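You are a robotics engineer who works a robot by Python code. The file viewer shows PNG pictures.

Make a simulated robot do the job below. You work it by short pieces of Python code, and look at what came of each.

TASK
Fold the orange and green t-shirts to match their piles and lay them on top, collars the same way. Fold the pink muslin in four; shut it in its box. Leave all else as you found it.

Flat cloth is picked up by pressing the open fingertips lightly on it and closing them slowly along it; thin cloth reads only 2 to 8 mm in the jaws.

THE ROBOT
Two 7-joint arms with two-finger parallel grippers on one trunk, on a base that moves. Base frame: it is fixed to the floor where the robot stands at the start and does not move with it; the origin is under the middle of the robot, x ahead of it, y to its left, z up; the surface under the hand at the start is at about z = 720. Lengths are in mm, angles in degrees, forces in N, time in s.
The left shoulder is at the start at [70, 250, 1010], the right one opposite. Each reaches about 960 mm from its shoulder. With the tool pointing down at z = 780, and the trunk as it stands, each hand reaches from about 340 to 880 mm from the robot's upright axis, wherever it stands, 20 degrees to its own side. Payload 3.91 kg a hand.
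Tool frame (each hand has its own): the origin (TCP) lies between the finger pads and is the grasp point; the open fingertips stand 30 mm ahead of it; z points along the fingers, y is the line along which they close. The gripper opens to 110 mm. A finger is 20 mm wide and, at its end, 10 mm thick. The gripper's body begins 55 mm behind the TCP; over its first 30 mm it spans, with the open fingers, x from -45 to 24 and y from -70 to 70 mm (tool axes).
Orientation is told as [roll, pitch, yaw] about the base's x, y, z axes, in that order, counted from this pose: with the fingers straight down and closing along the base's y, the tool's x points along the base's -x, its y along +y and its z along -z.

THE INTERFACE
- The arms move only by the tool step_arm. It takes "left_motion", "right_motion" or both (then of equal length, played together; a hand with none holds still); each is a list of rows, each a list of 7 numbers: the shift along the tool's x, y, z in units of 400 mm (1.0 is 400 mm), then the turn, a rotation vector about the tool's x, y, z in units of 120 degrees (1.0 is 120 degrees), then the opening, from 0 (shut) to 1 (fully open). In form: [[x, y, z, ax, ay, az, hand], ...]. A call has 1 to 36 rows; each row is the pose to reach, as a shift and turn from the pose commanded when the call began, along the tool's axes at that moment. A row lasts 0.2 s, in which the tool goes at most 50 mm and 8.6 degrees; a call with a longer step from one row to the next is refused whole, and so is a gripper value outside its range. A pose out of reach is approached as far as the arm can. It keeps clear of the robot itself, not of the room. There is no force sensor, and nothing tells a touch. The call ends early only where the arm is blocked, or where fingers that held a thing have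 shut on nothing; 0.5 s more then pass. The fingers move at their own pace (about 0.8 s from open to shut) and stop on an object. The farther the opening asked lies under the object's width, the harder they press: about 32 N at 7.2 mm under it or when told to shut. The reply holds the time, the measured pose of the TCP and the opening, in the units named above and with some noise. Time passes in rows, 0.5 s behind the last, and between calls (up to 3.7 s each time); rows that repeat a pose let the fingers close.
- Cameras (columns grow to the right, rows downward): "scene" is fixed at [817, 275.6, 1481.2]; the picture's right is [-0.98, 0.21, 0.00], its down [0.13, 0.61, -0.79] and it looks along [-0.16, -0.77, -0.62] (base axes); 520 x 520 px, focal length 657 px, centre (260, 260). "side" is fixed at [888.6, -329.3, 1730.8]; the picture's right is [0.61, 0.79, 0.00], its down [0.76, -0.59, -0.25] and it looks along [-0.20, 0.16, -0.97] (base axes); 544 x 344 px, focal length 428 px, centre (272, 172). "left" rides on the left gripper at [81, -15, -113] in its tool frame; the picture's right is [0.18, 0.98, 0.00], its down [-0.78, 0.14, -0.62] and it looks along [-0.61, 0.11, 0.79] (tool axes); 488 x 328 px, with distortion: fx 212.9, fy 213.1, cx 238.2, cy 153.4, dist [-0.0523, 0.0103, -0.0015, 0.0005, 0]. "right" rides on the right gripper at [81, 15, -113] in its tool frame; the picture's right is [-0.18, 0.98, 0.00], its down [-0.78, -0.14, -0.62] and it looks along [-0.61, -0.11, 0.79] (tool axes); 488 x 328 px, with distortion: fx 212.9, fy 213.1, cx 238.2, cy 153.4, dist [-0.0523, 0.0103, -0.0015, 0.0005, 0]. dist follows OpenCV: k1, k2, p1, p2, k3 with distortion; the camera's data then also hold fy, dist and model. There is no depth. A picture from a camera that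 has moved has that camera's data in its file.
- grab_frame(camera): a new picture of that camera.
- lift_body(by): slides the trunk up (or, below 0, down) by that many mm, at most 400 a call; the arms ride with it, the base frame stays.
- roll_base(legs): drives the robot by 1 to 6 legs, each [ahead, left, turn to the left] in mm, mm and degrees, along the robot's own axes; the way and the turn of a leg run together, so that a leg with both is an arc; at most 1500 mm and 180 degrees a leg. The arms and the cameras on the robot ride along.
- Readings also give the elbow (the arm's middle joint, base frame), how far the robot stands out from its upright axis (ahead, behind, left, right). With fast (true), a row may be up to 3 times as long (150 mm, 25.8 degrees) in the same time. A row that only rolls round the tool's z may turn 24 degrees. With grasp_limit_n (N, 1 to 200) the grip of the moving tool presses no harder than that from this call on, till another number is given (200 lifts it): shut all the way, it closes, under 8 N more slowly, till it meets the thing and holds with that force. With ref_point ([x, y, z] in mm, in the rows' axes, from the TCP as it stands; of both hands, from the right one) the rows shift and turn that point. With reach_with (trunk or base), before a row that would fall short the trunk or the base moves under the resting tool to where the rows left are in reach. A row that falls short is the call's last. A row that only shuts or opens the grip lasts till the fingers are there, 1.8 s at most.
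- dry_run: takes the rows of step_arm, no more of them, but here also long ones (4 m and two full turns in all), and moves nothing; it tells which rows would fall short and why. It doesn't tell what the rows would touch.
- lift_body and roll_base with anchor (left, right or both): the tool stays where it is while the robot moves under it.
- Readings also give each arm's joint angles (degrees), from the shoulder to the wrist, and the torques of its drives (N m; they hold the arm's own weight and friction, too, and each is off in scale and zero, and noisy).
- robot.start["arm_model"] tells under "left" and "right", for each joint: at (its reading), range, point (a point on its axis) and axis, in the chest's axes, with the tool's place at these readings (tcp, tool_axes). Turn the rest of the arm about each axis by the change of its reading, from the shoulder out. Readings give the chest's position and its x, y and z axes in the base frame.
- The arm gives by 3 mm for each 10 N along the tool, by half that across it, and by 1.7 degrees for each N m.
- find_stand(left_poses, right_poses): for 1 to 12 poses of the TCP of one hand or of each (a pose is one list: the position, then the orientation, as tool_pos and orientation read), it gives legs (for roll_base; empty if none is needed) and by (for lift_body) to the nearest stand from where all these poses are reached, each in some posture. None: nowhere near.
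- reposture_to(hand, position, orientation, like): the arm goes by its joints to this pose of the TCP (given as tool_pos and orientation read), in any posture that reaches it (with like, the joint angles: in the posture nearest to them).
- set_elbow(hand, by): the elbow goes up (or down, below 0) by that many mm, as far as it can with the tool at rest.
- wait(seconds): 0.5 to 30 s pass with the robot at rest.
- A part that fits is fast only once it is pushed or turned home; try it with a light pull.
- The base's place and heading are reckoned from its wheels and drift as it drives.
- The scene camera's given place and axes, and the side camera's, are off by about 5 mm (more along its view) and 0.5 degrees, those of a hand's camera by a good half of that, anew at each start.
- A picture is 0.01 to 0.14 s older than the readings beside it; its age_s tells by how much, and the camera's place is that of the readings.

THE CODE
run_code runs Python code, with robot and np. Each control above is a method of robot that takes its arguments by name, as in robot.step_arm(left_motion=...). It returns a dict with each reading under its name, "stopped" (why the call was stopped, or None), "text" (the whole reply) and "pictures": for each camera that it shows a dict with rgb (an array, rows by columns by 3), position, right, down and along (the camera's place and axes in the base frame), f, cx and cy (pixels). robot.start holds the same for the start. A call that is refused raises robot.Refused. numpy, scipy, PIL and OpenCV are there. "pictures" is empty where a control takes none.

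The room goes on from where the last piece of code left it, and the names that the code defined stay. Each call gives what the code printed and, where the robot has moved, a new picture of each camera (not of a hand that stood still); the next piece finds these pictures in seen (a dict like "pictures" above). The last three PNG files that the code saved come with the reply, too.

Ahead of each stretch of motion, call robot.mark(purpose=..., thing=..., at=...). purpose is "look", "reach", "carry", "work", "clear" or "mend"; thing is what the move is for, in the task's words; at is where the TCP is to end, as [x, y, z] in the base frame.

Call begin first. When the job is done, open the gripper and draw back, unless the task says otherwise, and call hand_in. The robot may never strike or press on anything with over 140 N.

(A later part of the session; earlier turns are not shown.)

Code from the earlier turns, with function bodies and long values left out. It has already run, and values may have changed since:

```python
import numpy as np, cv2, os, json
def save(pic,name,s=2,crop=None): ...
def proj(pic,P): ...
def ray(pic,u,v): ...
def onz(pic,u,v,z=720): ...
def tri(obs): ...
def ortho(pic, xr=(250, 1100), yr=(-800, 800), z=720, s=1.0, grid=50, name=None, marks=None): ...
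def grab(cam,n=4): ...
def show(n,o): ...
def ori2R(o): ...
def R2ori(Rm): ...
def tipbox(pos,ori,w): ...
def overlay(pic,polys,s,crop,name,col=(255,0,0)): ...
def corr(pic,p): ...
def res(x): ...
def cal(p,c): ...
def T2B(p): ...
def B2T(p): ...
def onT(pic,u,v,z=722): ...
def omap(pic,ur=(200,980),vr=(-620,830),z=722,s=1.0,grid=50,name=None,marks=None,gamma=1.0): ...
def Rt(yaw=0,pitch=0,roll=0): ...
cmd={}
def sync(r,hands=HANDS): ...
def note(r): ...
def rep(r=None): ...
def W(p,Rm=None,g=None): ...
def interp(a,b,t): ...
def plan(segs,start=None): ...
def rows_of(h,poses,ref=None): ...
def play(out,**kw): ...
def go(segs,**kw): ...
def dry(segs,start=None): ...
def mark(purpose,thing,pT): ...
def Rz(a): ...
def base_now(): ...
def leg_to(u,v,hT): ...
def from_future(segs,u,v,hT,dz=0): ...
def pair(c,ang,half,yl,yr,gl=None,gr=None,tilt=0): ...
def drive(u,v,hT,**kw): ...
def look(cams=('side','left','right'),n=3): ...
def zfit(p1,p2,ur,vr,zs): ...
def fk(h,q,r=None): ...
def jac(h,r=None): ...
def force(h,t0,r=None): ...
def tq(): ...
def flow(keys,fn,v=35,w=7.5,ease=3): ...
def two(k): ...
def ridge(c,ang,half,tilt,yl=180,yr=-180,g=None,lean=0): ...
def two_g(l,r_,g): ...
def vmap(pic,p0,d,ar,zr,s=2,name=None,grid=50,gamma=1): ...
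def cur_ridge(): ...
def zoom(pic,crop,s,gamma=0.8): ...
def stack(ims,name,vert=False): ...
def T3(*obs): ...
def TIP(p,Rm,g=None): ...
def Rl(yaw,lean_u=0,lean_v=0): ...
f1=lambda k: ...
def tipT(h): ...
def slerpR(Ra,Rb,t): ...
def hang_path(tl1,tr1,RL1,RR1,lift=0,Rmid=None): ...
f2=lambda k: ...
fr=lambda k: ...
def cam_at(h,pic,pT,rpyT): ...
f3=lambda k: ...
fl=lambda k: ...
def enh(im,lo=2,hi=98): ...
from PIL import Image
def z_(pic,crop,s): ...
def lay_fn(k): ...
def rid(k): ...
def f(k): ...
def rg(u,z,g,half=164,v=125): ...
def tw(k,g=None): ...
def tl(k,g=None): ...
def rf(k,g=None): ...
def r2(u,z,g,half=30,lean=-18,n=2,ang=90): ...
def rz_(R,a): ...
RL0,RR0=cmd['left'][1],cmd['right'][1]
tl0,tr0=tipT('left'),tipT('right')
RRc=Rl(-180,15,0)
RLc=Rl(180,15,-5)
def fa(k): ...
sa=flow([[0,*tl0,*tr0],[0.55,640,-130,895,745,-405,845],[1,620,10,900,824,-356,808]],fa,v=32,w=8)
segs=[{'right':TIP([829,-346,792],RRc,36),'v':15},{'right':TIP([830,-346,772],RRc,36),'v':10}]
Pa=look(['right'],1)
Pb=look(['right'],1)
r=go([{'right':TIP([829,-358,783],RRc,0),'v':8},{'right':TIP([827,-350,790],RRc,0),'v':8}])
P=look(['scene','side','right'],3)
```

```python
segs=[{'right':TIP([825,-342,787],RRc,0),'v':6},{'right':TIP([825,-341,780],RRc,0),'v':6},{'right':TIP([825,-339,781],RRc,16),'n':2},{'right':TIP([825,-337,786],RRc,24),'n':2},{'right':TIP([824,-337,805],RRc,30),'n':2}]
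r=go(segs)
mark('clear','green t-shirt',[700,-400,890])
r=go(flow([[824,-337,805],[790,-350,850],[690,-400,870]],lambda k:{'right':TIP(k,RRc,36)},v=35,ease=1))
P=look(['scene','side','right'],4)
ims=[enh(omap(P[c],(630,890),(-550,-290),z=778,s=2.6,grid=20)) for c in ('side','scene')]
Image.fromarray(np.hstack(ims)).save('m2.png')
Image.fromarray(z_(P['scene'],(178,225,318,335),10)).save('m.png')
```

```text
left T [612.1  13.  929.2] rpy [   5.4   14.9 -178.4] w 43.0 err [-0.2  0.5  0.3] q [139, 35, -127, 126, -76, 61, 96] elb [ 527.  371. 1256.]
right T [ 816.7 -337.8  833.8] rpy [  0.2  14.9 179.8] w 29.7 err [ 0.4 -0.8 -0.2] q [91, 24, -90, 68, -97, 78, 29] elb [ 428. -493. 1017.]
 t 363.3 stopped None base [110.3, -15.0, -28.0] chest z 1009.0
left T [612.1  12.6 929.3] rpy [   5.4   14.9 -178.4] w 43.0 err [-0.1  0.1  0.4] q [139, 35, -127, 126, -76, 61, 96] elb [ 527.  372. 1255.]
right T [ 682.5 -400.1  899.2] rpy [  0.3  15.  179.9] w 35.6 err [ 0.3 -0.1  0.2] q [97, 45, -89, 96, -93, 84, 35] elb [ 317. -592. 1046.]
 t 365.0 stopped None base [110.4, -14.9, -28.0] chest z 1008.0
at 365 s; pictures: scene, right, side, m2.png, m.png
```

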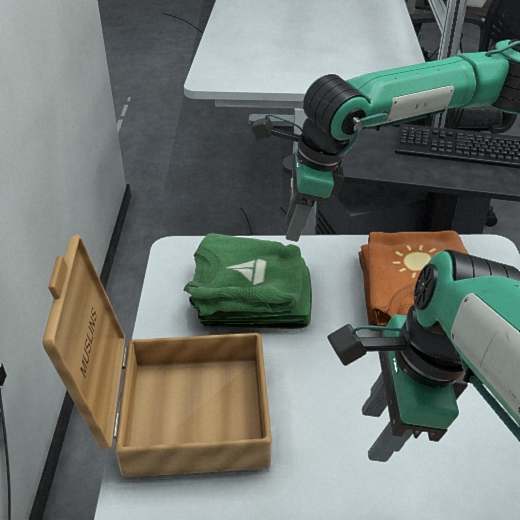

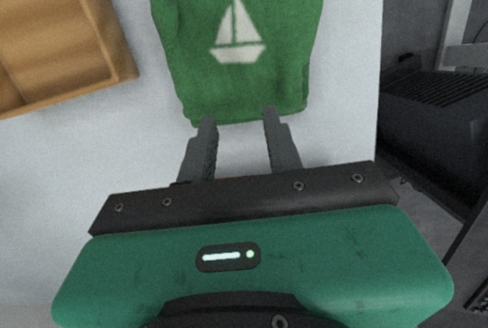

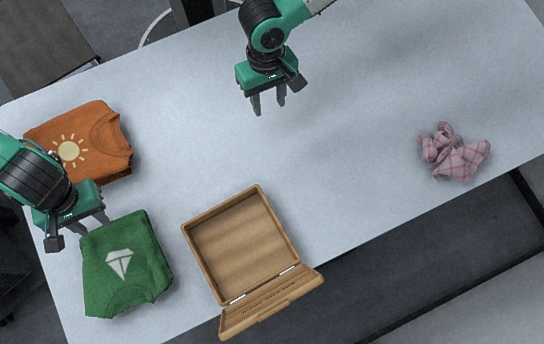

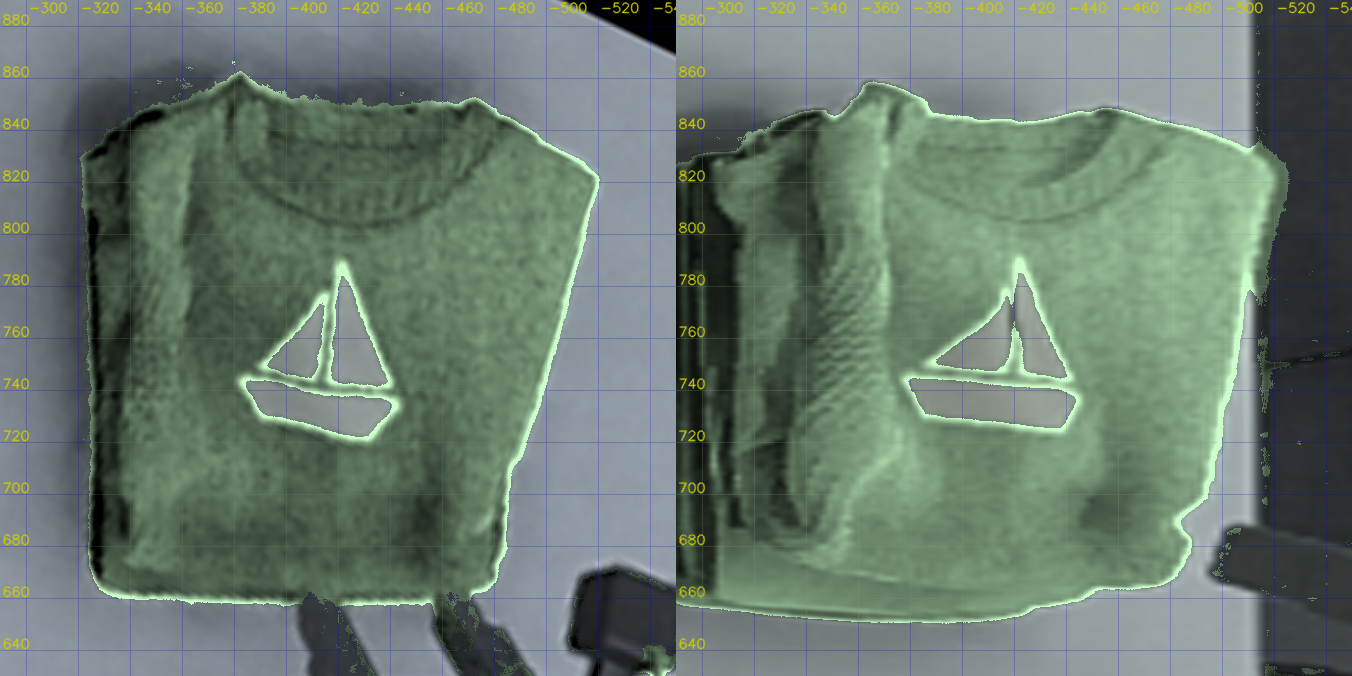

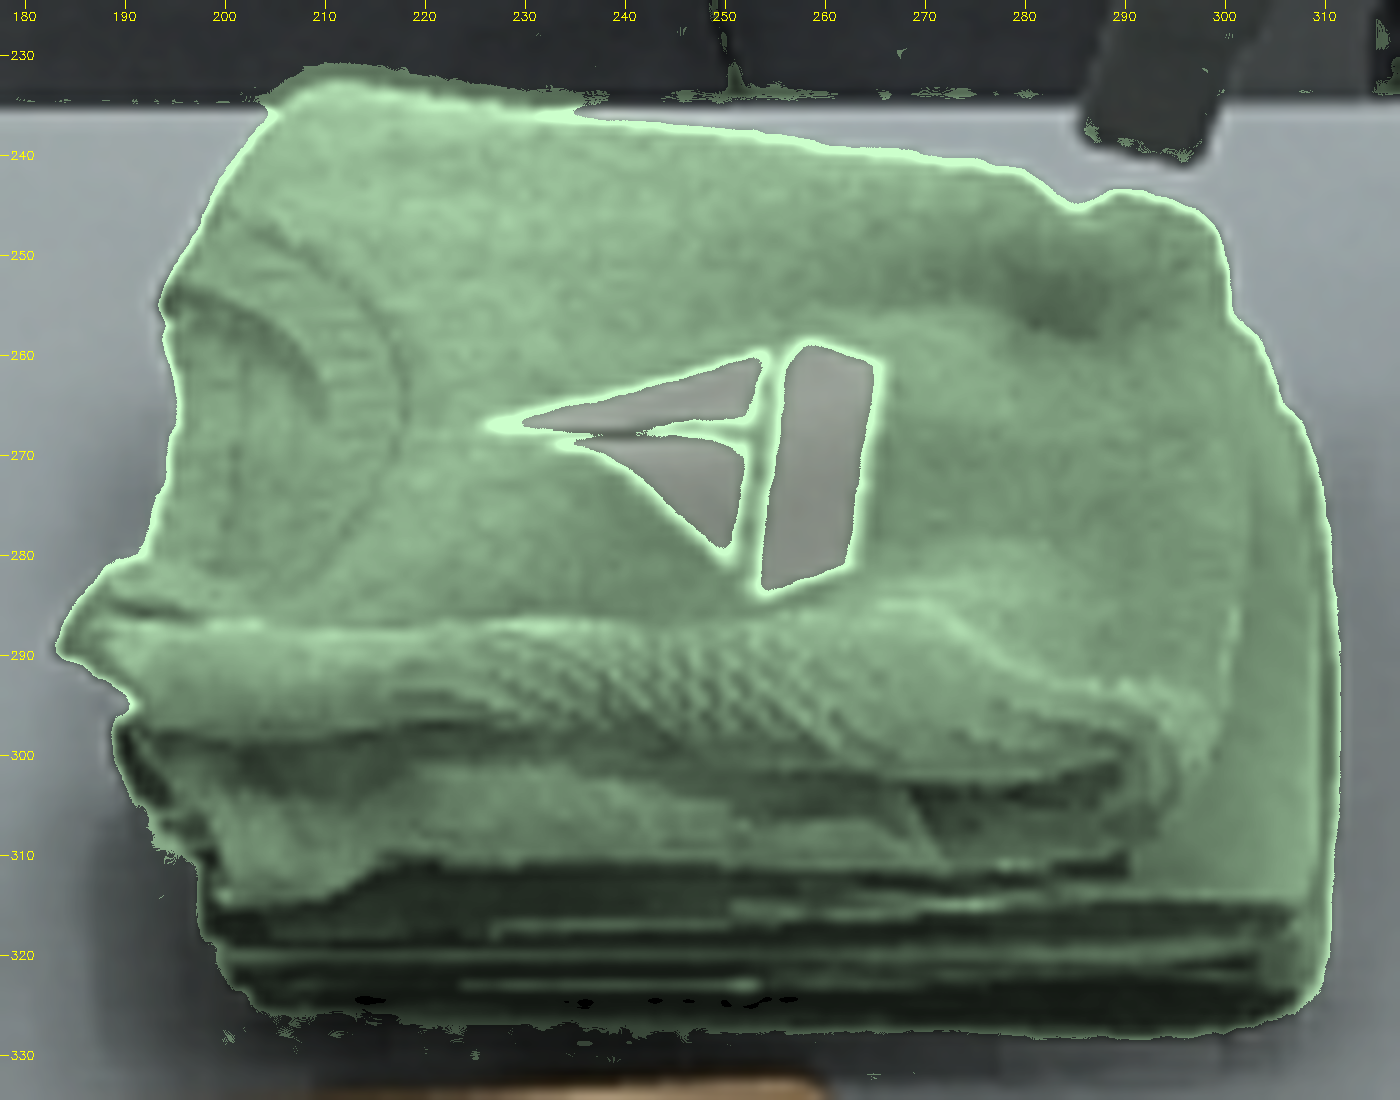

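```python
mark('reach','pink muslin',[592,212,929])
r=drive(110,70,0)
P=look(['scene','side','left','right'],6)
im=omap(P['side'],(730,950),(290,520),z=735,s=5,grid=20); Image.fromarray(im).save('m.png')
Image.fromarray(cv2.resize(P['side']['rgb'][110:195,405:500],None,fx=12,fy=12,interpolation=cv2.INTER_CUBIC)).save('m2.png')
```

```text
leg [-9.7 61.1 16. ]
left T [589.4 214.9 928.7] rpy [   5.2   14.9 -162.1] w 43.0 err [0. 0. 0.] q [139, 35, -127, 126, -76, 61, 96] elb [ 409.  535. 1256.]
right T [ 773.5 -161.3  899.4] rpy [   0.4   14.8 -163.8] w 35.6 err [0. 0. 0.] q [97, 45, -89, 96, -93, 84, 35] elb [ 477. -448. 1046.]
 t 366.6 stopped None base [119.7, 43.7, -11.7] chest z 1008.1
at 367 s; pictures: scene, right, left, side, m.png, m2.png
```

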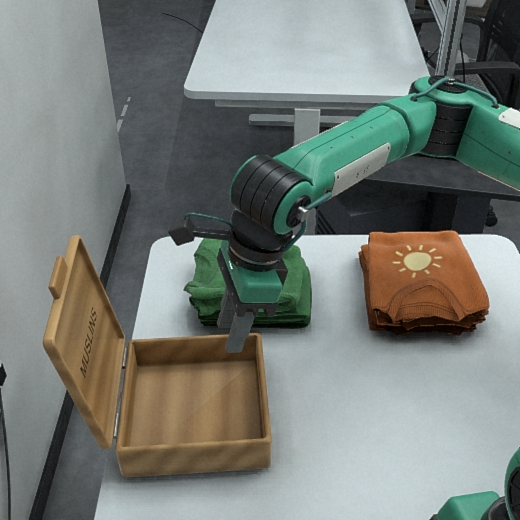

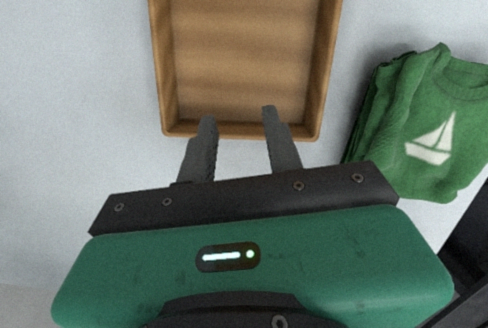

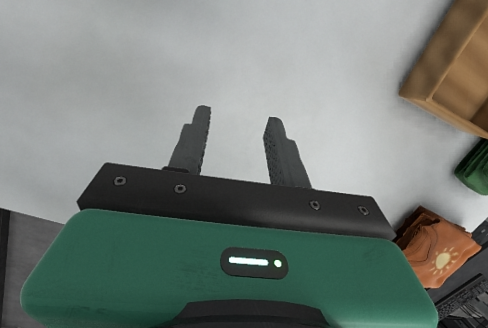

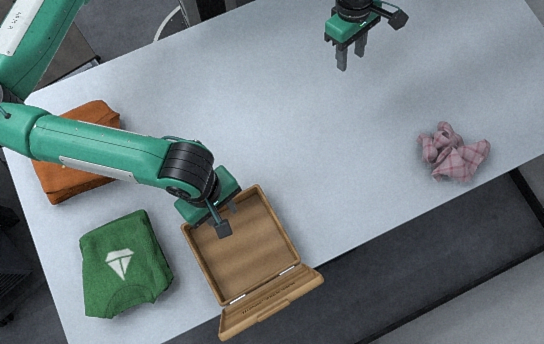

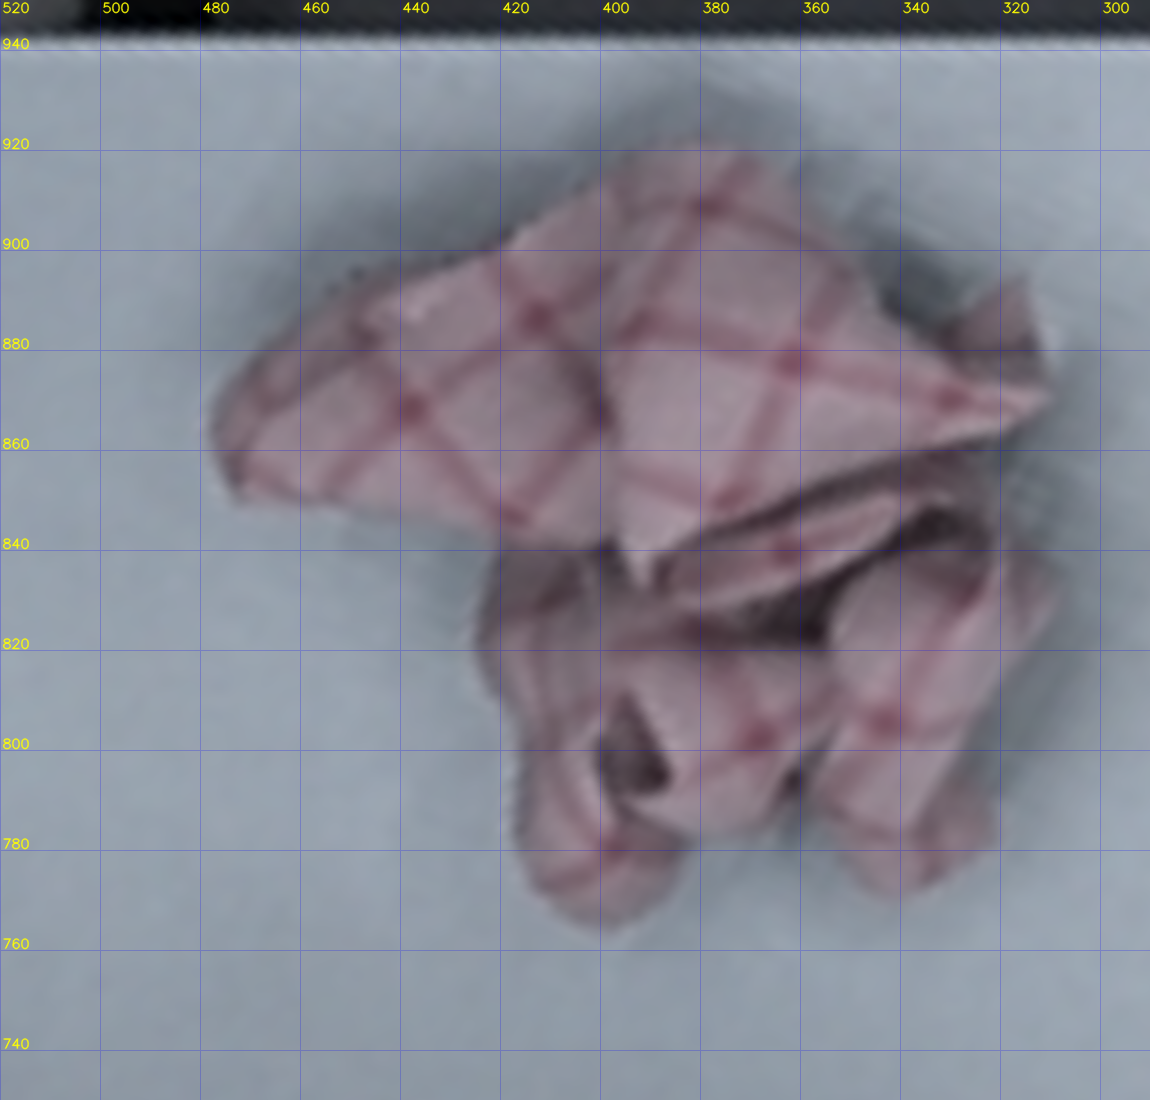

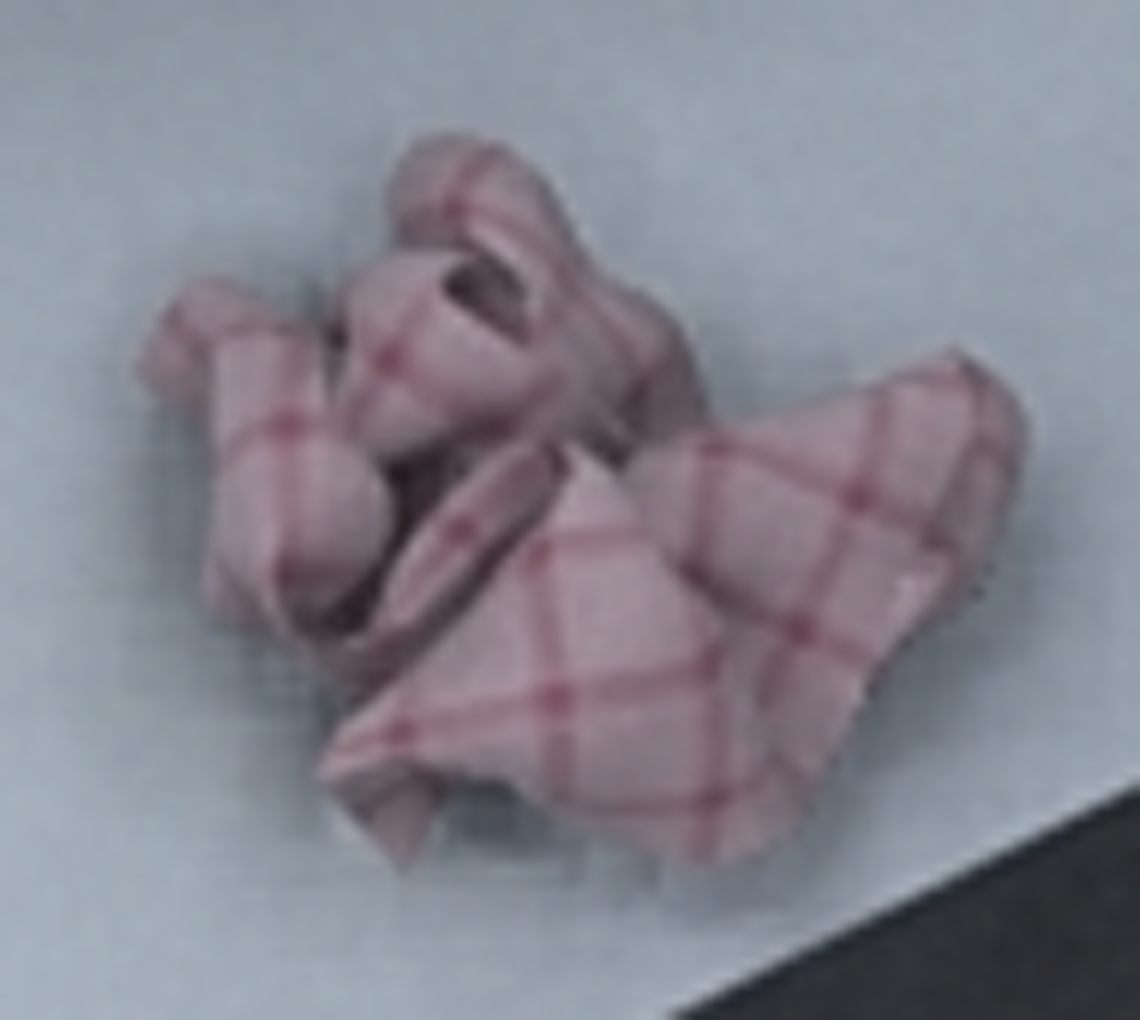

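```python
RL0=cmd['left'][1]; tl0=tipT('left'); RLm=Rl(180,28,0)
sa=flow([[0,*tl0],[1,775,370,850]],lambda k:{'left':TIP(k[1:4],slerpR(RL0,RLm,k[0]),42)},v=38)
mark('reach','pink muslin corner',[761,370,876])
r=go(sa)
M1=look(['left'],5)['left']
Image.fromarray(cv2.resize(M1['rgb'][0:170,110:350],None,fx=6,fy=6,interpolation=cv2.INTER_CUBIC)).save('m2.png')
Image.fromarray(omap(M1,(730,950),(290,520),z=735,s=5,grid=20)).save('m.png')
```

```text
left T [761.  369.7 876.3] rpy [   0.    28.1 -179.8] w 43.0 err [ 0.  -0.3 -0.2] q [119, 52, -122, 107, -100, 60, 57] elb [ 410.  624. 1124.]
right T [ 773.5 -161.8  899.1] rpy [   0.4   14.8 -163.8] w 35.6 err [ 0.  -0.5 -0.3] q [97, 45, -89, 96, -93, 84, 35] elb [ 476. -449. 1045.]
 t 369.1 stopped None base [119.7, 43.6, -11.7] chest z 1007.1
at 369 s; pictures: scene, left, side, m2.png, m.png
```

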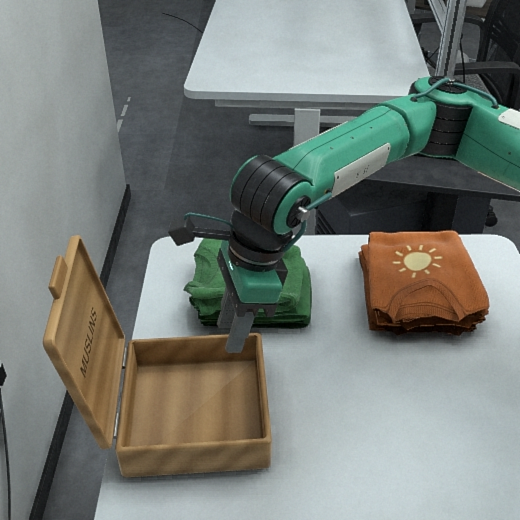

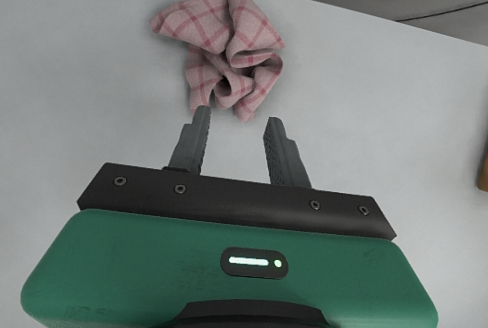

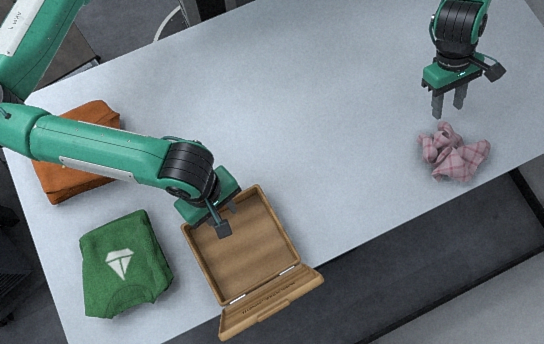

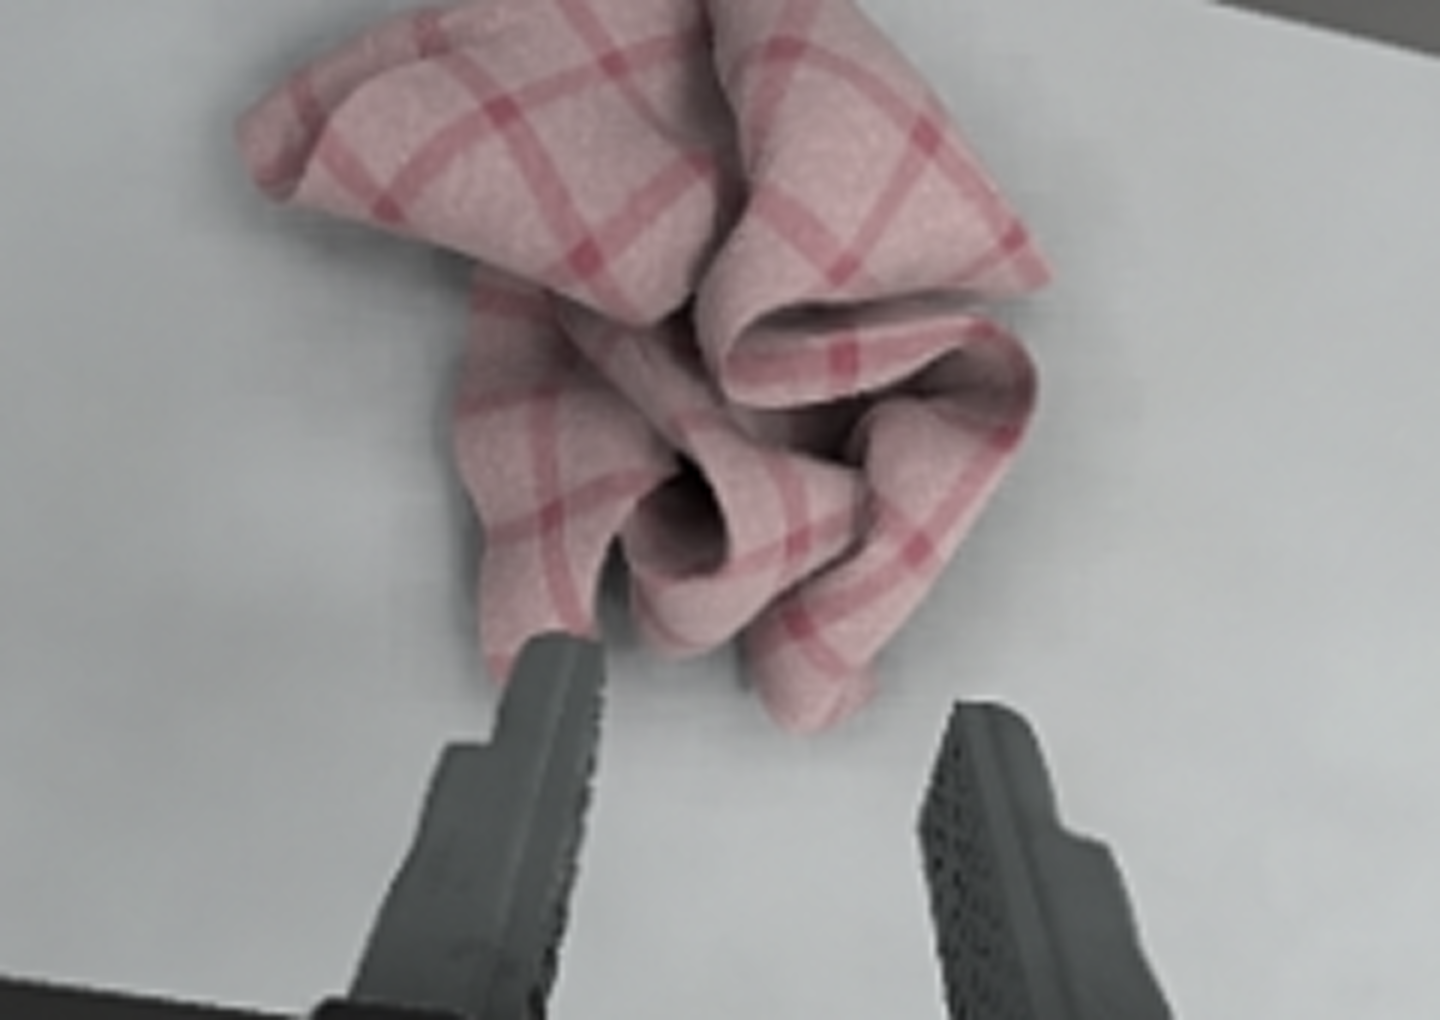

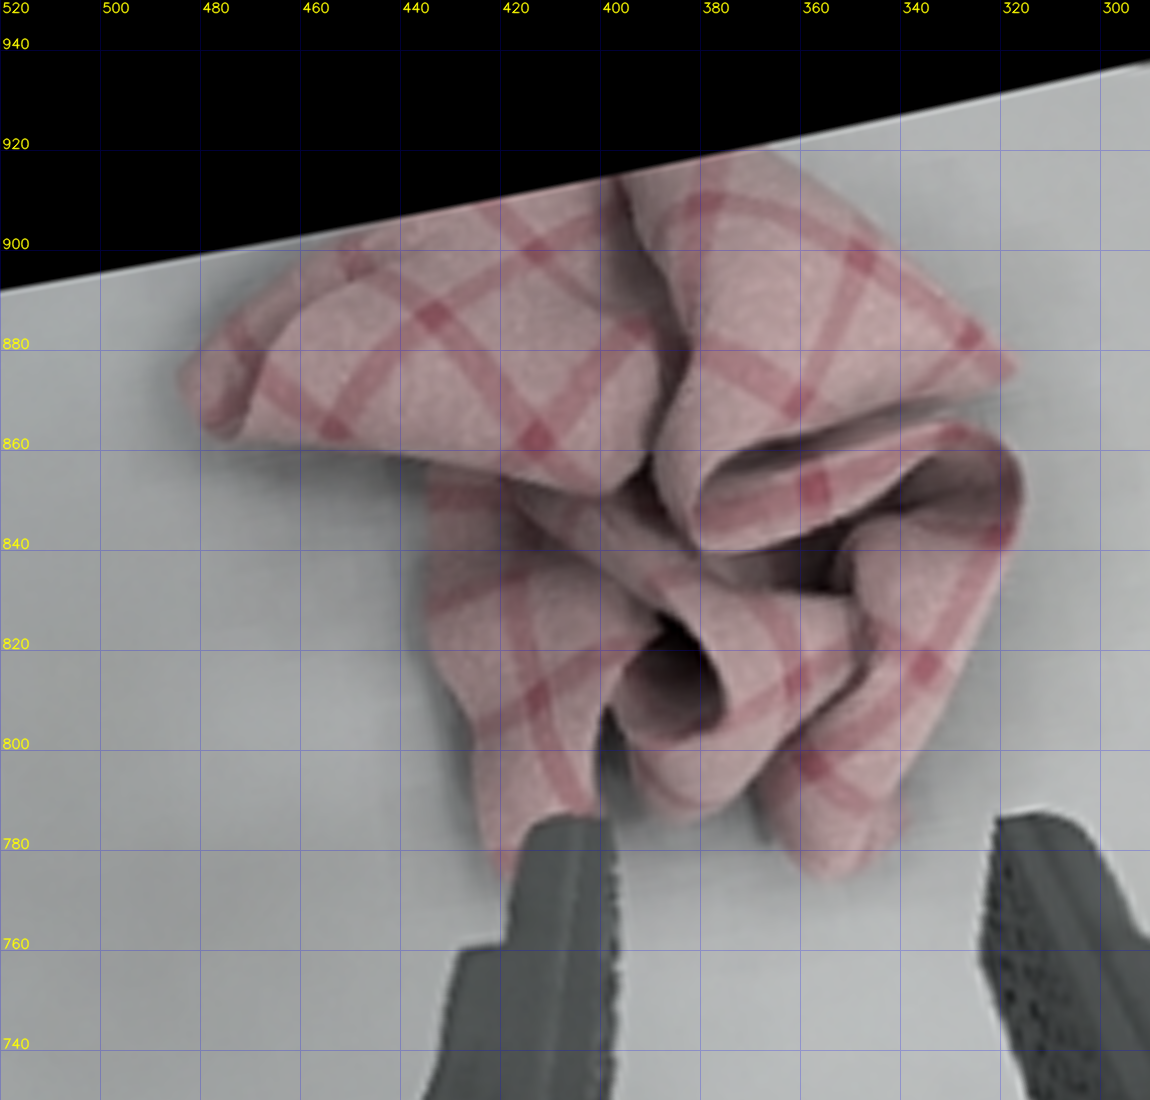

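```python
RL0=cmd['left'][1]; tl0=tipT('left'); RLm=Rl(165,8,0)
sa=flow([[0,*tl0],[1,862,300,815]],lambda k:{'left':TIP(k[1:4],slerpR(RL0,RLm,k[0]),42)},v=30,ease=2)
r=dry(sa)
if 'every row' in r['text']:
    mark('reach','pink muslin corner',[858,300,845])
    r=go(sa)
    M2=look(['left'],5)['left']
    Image.fromarray(cv2.resize(M2['rgb'][10:190,70:310],None,fx=6,fy=6,interpolation=cv2.INTER_CUBIC)).save('m2.png')
```

```text
7 rows: every row is in reach
left T [857.8 300.1 844.5] rpy [ -2.1   7.7 164.9] w 43.0 err [-0.1  0.1 -0.2] q [107, 30, -116, 71, -76, 72, 23] elb [ 522.  502. 1101.]
right T [ 773.6 -162.2  899.4] rpy [   0.3   14.8 -163.8] w 35.6 err [ 0.1 -0.9  0. ] q [97, 45, -89, 96, -93, 84, 35] elb [ 476. -449. 1046.]
 t 371.6 stopped None base [119.7, 43.6, -11.7] chest z 1007.3
at 372 s; pictures: scene, left, side, m2.png
```

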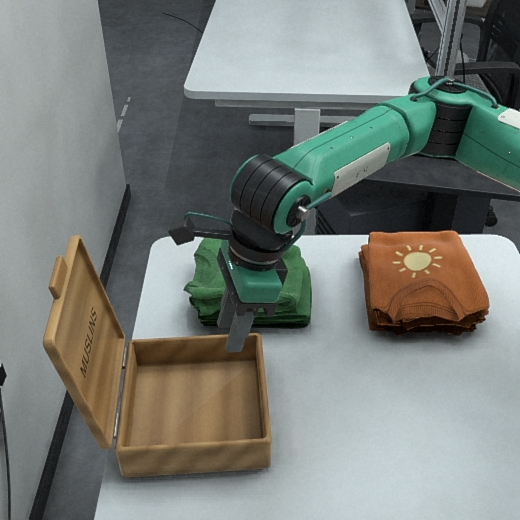

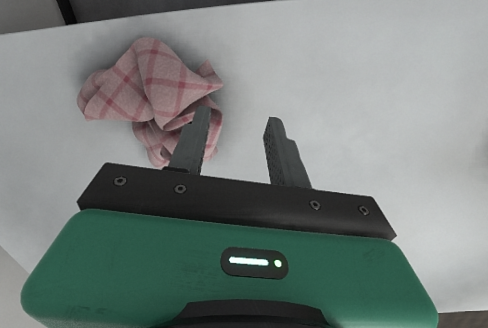

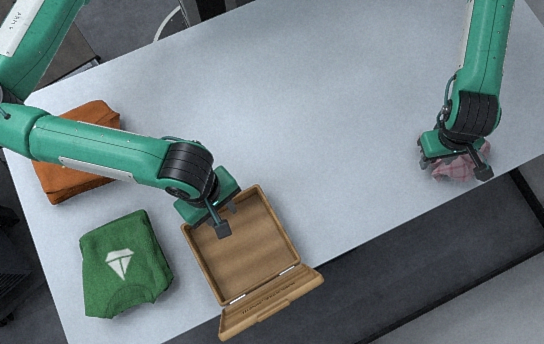

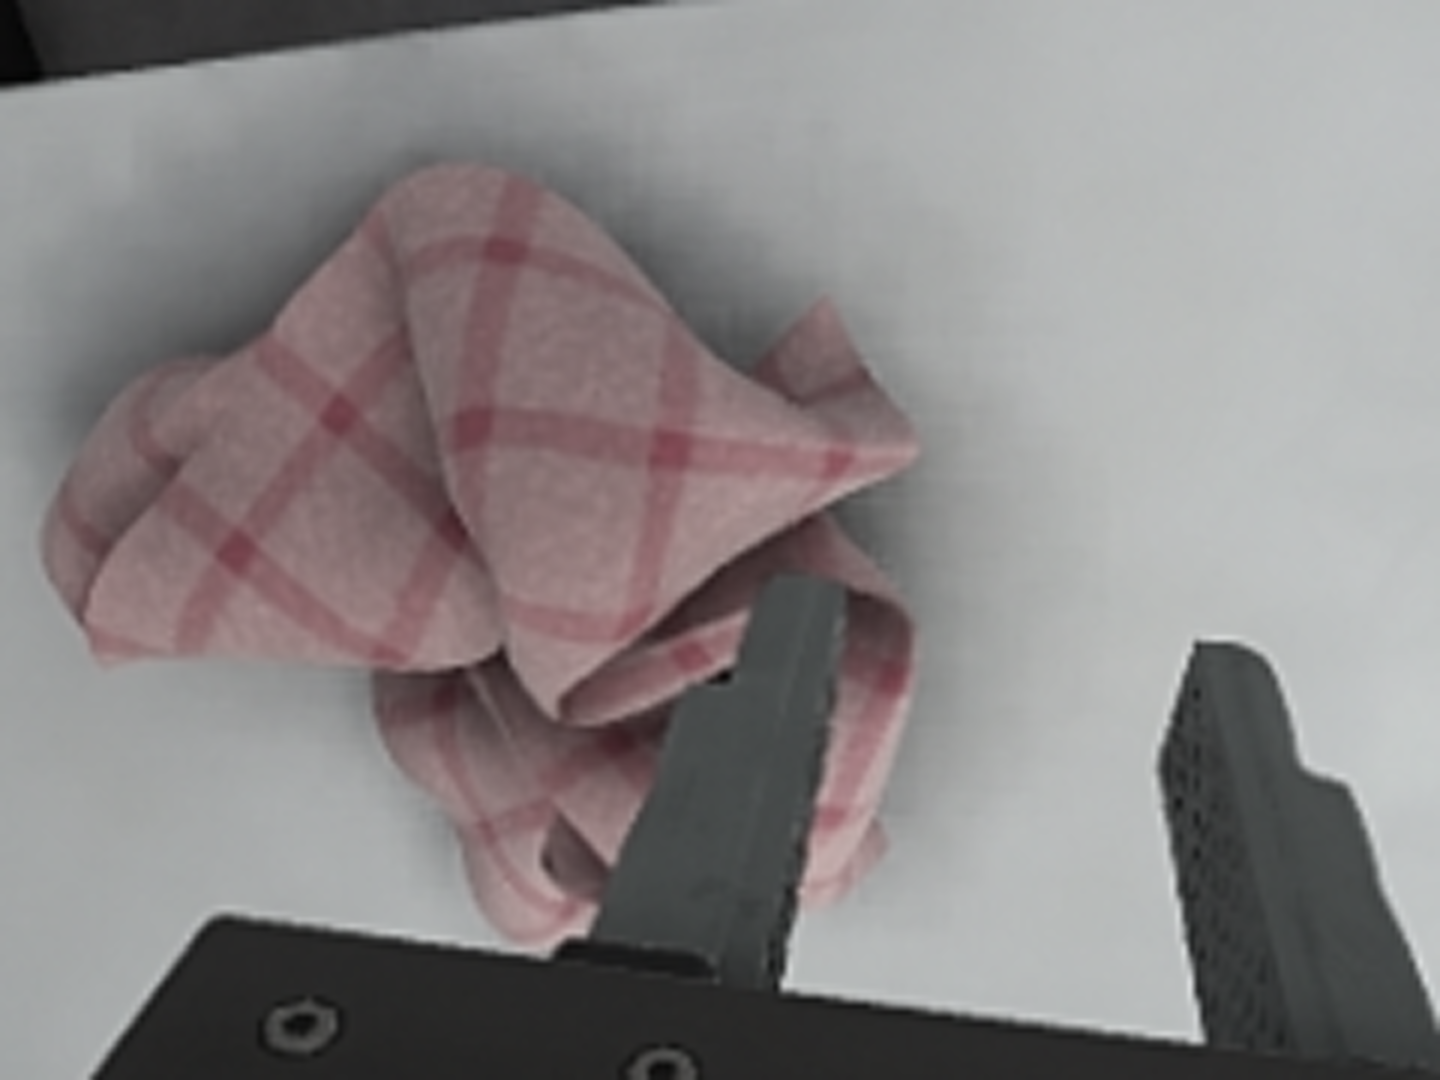

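```python
S=P['side']
def m2(x,y): return (70+(x+.5)/6-.5,10+(y+.5)/6-.5)
def m1(x,y): return (110+(x+.5)/6-.5,(y+.5)/6-.5)
def sd_(x,y): return (405+(x+.5)/12-.5,110+(y+.5)/12-.5)
print('tip',T3((M1,*m1(1052,280)),(M2,*m2(920,452))),T3((M2,*m2(920,452)),(S,*sd_(318,772))))
print('cross',T3((M1,*m1(1012,240)),(M2,*m2(838,462))),T3((M1,*m1(925,138)),(M2,*m2(672,447))),T3((M1,*m1(780,48)),(M2,*m2(472,428))))
print('cross side',T3((M2,*m2(672,447)),(S,*sd_(557,697))))
print('corner',T3((M2,*m2(825,297)),(S,*sd_(408,872))))
for z in (722,730,740): print(z,onT(M2,*m2(825,297),z),onT(S,*sd_(408,872),z),onT(M2,*m2(865,380),z),onT(M2,*m2(750,375),z))
print(B2T(M2['position']))
Image.fromarray(cv2.resize(M2['rgb'][45:125,175:240],None,fx=15,fy=15,interpolation=cv2.INTER_CUBIC)).save('m2.png')
```

```text
tip (array([874.6, 316.6, 738.4]), array([0.7, 0.7])) (array([869.4, 318.3, 718.3]), array([0.6, 0.6]))
cross (array([876.4, 329.2, 750.2]), array([0.4, 0.4])) (array([884.3, 351.8, 766.9]), array([0.4, 0.4])) (array([891. , 380.1, 772.8]), array([0.7, 0.7]))
cross side (array([877.8, 360.6, 736.4]), array([0.6, 0.6]))
corner (array([894.8, 336.8, 690. ]), array([1.5, 1.5]))
722 [899.26121115 331.56821318 722.        ] [894.63721662 322.40131771 722.        ] [884.53133188 326.30943022 722.        ] [887.18958121 347.35882827 722.        ]
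730 [900.00953594 330.32297541 730.        ] [894.94547673 318.71322469 730.        ] [885.75848248 325.23514029 730.        ] [888.33031981 345.60028323 730.        ]
740 [900.94494192 328.76642819 740.        ] [895.33080186 314.10310841 740.        ] [887.29242075 323.89227787 740.        ] [889.75624306 343.40210192 740.        ]
[922.28155247 293.26158626 968.1       ]
at 372 s; pictures: m2.png
```

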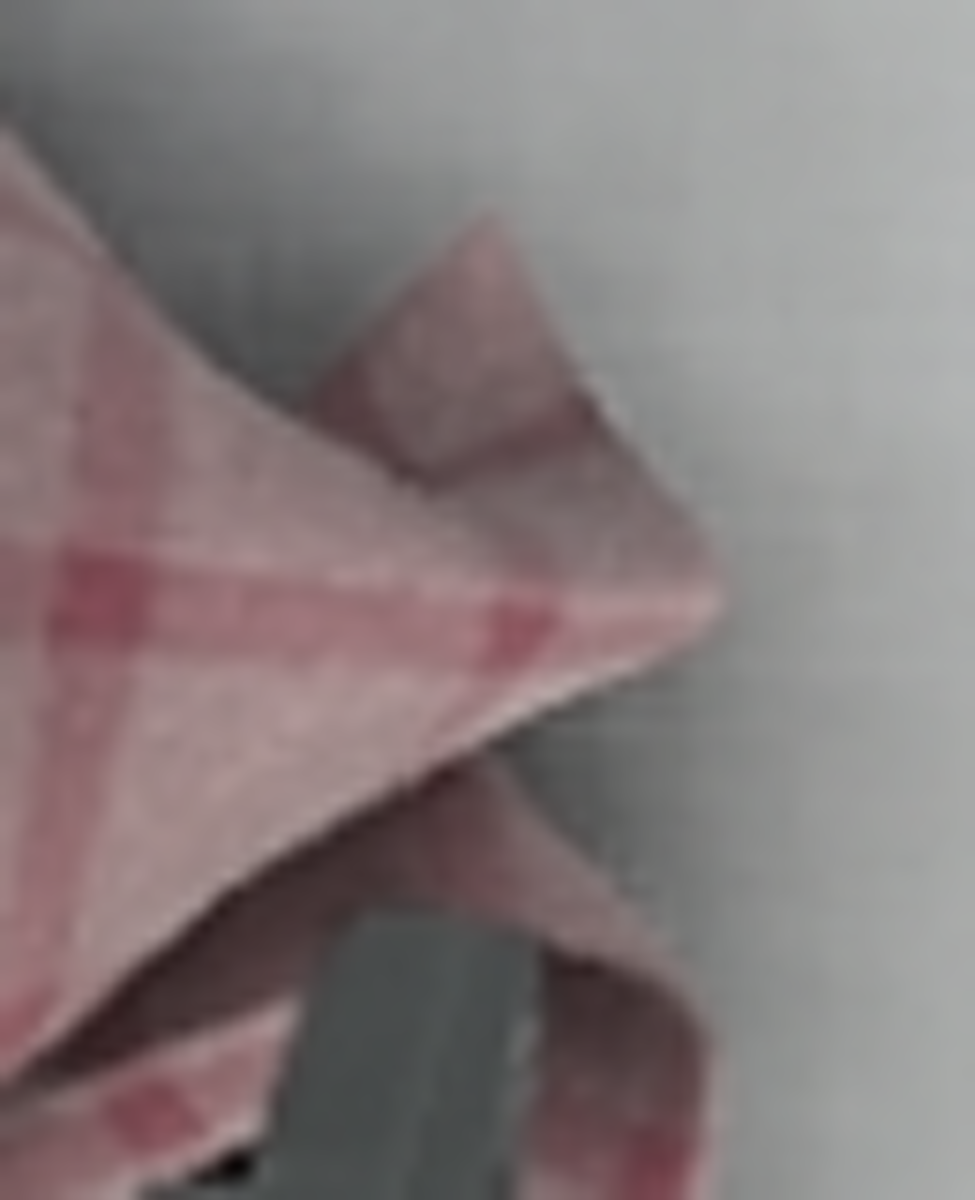

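```python
pairs=[((874.6,316.6,738.4),(318,772)),((876.4,329.2,750.2),(402,728)),((884.3,351.8,766.9),(557,697)),((891.,380.1,772.8),(712,665))]
offs=[]
for X,px in pairs:
    o=np.array(X)-onT(S,*sd_(*px),X[2]); offs.append(o); print(o)
off=np.mean(offs,0)
S2=dict(S); S2['position']=np.array(S['position'])+T2B(off)-T2B([0,0,0])
print('corner',T3((M2,*m2(825,297)),(S2,*sd_(408,872))))
print('stripe end',T3((M2,*m2(865,380)),(S2,*sd_(362,828))))
for X in [(899,331,722),(900,329,735),(901,327,745)]:
    print(X,(proj(M1,T2B(np.array(X,float)))-[110,0])*6)
```

```text
[4.42896138 7.20772996 0.        ]
[6.00659029e+00 5.80121318e+00 1.13686838e-13]
[5.21942994e+00 6.26126468e+00 2.27373675e-13]
[4.17034905 7.45966678 0.        ]
corner (array([898.9, 332.7, 714.4]), array([0.4, 0.4]))
stripe end (array([886.3, 325.6, 723.1]), array([1.7, 1.7]))
(899, 331, 722) [987.10949284 173.69013427]
(900, 329, 735) [1012.89629565  146.23067839]
(901, 327, 745) [1036.86850885  122.61060244]
at 372 s; pictures: none, as the robot has not moved
```

```python
RL0=cmd['left'][1]; tl0=tipT('left'); RLd=Rl(130,5,-2)
sa=flow([[0,*tl0,42],[0.8,906,318,765,6],[1,903,325,738,0]],lambda k:{'left':TIP(k[1:4],slerpR(RL0,RLd,k[0]),k[4])},v=18,ease=1)
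sa+=[{'left':TIP([900,329,726],RLd,0),'v':10},{'left':TIP([900,329,719],RLd,0),'v':7}]
sb=[{'left':TIP([931,286,719],RLd,0),'v':10}]
r=dry(sa+sb)
if 'every row' in r['text']:
    mark('reach','pink muslin corner',[898,330,749])
    r=go(sa)
    Ma=look(['left'],1)['left']
    mark('work','pink muslin corner',[929,287,749])
    r=go(sb)
    Mb=look(['left'],3)['left']
    Image.fromarray(np.hstack([Ma['rgb'][20:200,100:380],Mb['rgb'][20:200,100:380]])).resize((1960,630),Image.BICUBIC).save('m2.png')
```

```text
16 rows: every row is in reach
left T [897.5 330.5 751.2] rpy [ -2.6   4.7 129.9] w 0.0 err [0.1 0.5 2.3] q [95, 26, -113, 55, -75, 70, -24] elb [ 545.  479. 1032.]
right T [ 772.9 -162.1  899.7] rpy [   0.3   14.9 -163.8] w 35.6 err [-0.7 -0.8  0.3] q [97, 45, -89, 96, -93, 84, 35] elb [ 476. -449. 1047.]
 t 374.0 stopped None base [119.7, 43.6, -11.7] chest z 1008.5
left T [928.6 287.3 751.4] rpy [ -2.6   4.6 129.9] w 0.0 err [0.2 0.3 2.5] q [92, 17, -112, 42, -73, 72, -27] elb [ 566.  419. 1017.]
right T [ 773.3 -162.3  899.1] rpy [   0.3   14.9 -163.8] w 35.6 err [-0.2 -1.  -0.3] q [97, 45, -89, 96, -93, 84, 35] elb [ 476. -449. 1046.]
 t 375.5 stopped None base [119.7, 43.6, -11.7] chest z 1008.4
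at 376 s; pictures: scene, left, side, m2.png
```

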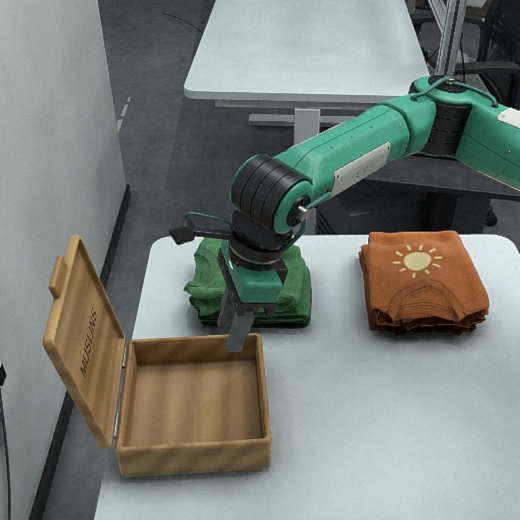

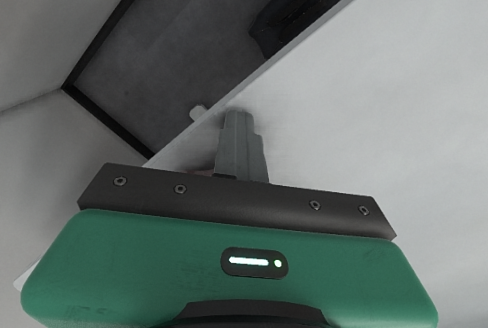

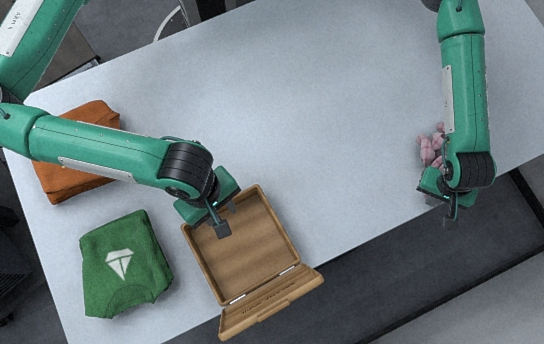

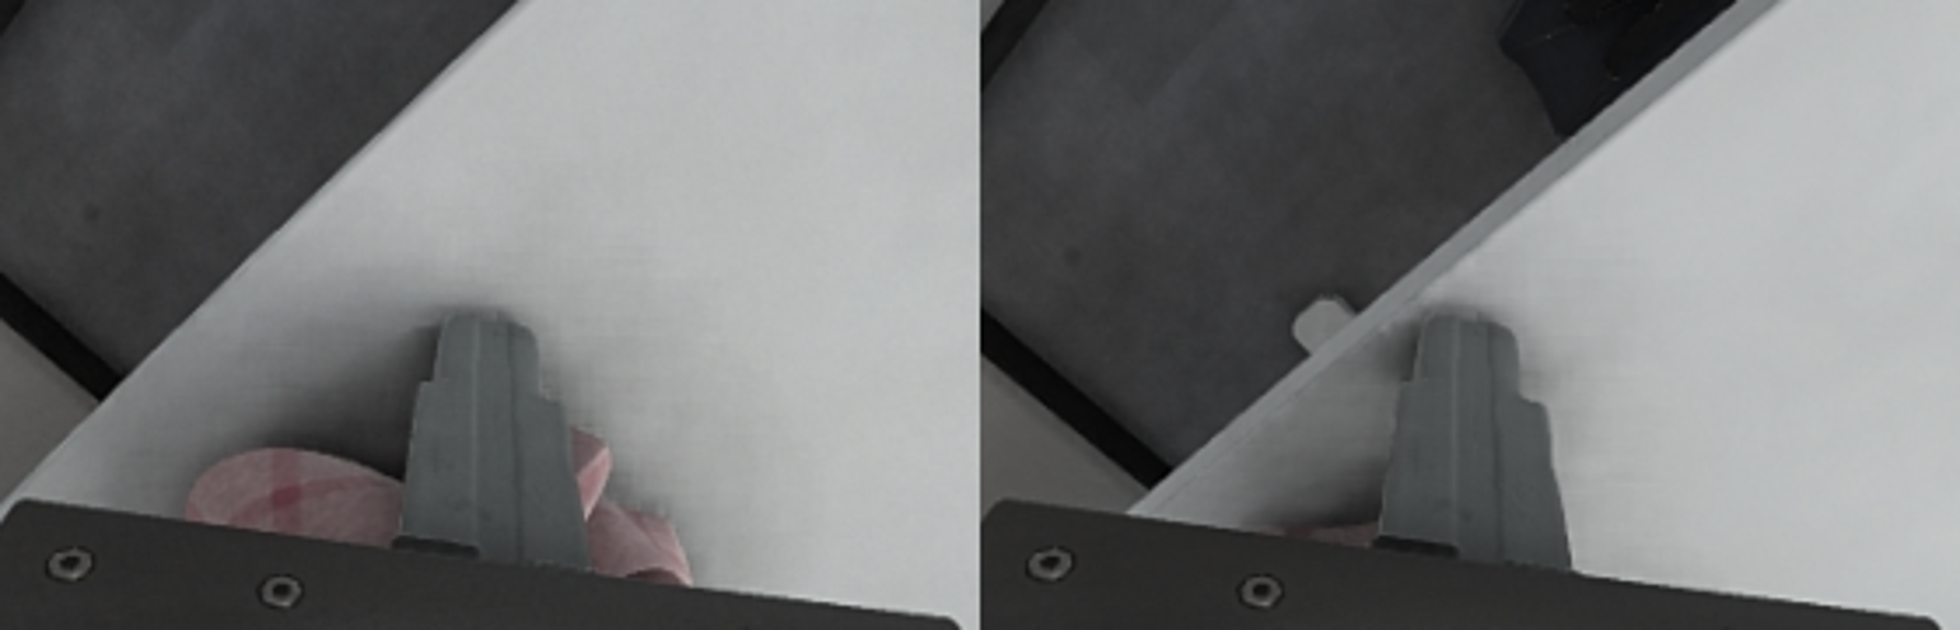

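```python
mark('reach','pink muslin corner',[903,322,805])
r=go([{'left':TIP([930,287,732],RLd,4),'v':14},{'left':TIP([922,298,762],RLd,22),'v':18},{'left':TIP([905,320,778],RLd,32),'v':18}])
Mb=look(['left'],4)['left']
Image.fromarray(cv2.resize(Mb['rgb'][20:190,110:350],None,fx=6,fy=6,interpolation=cv2.INTER_CUBIC)).save('m2.png')
Image.fromarray(omap(Mb,(840,960),(260,400),z=722,s=8,grid=10)).save('m.png')
```

```text
left T [902.8 321.3 807.5] rpy [ -2.4   4.9 130. ] w 32.0 err [ 0.4  0.3 -0.4] q [98, 25, -111, 55, -74, 75, -24] elb [ 545.  474. 1056.]
right T [ 773.3 -161.8  899.3] rpy [   0.3   14.8 -163.8] w 35.6 err [-0.2 -0.6 -0.1] q [97, 45, -89, 96, -93, 84, 35] elb [ 476. -449. 1046.]
 t 377.0 stopped None base [119.7, 43.6, -11.8] chest z 1008.3
at 377 s; pictures: scene, left, side, m2.png, m.png
```

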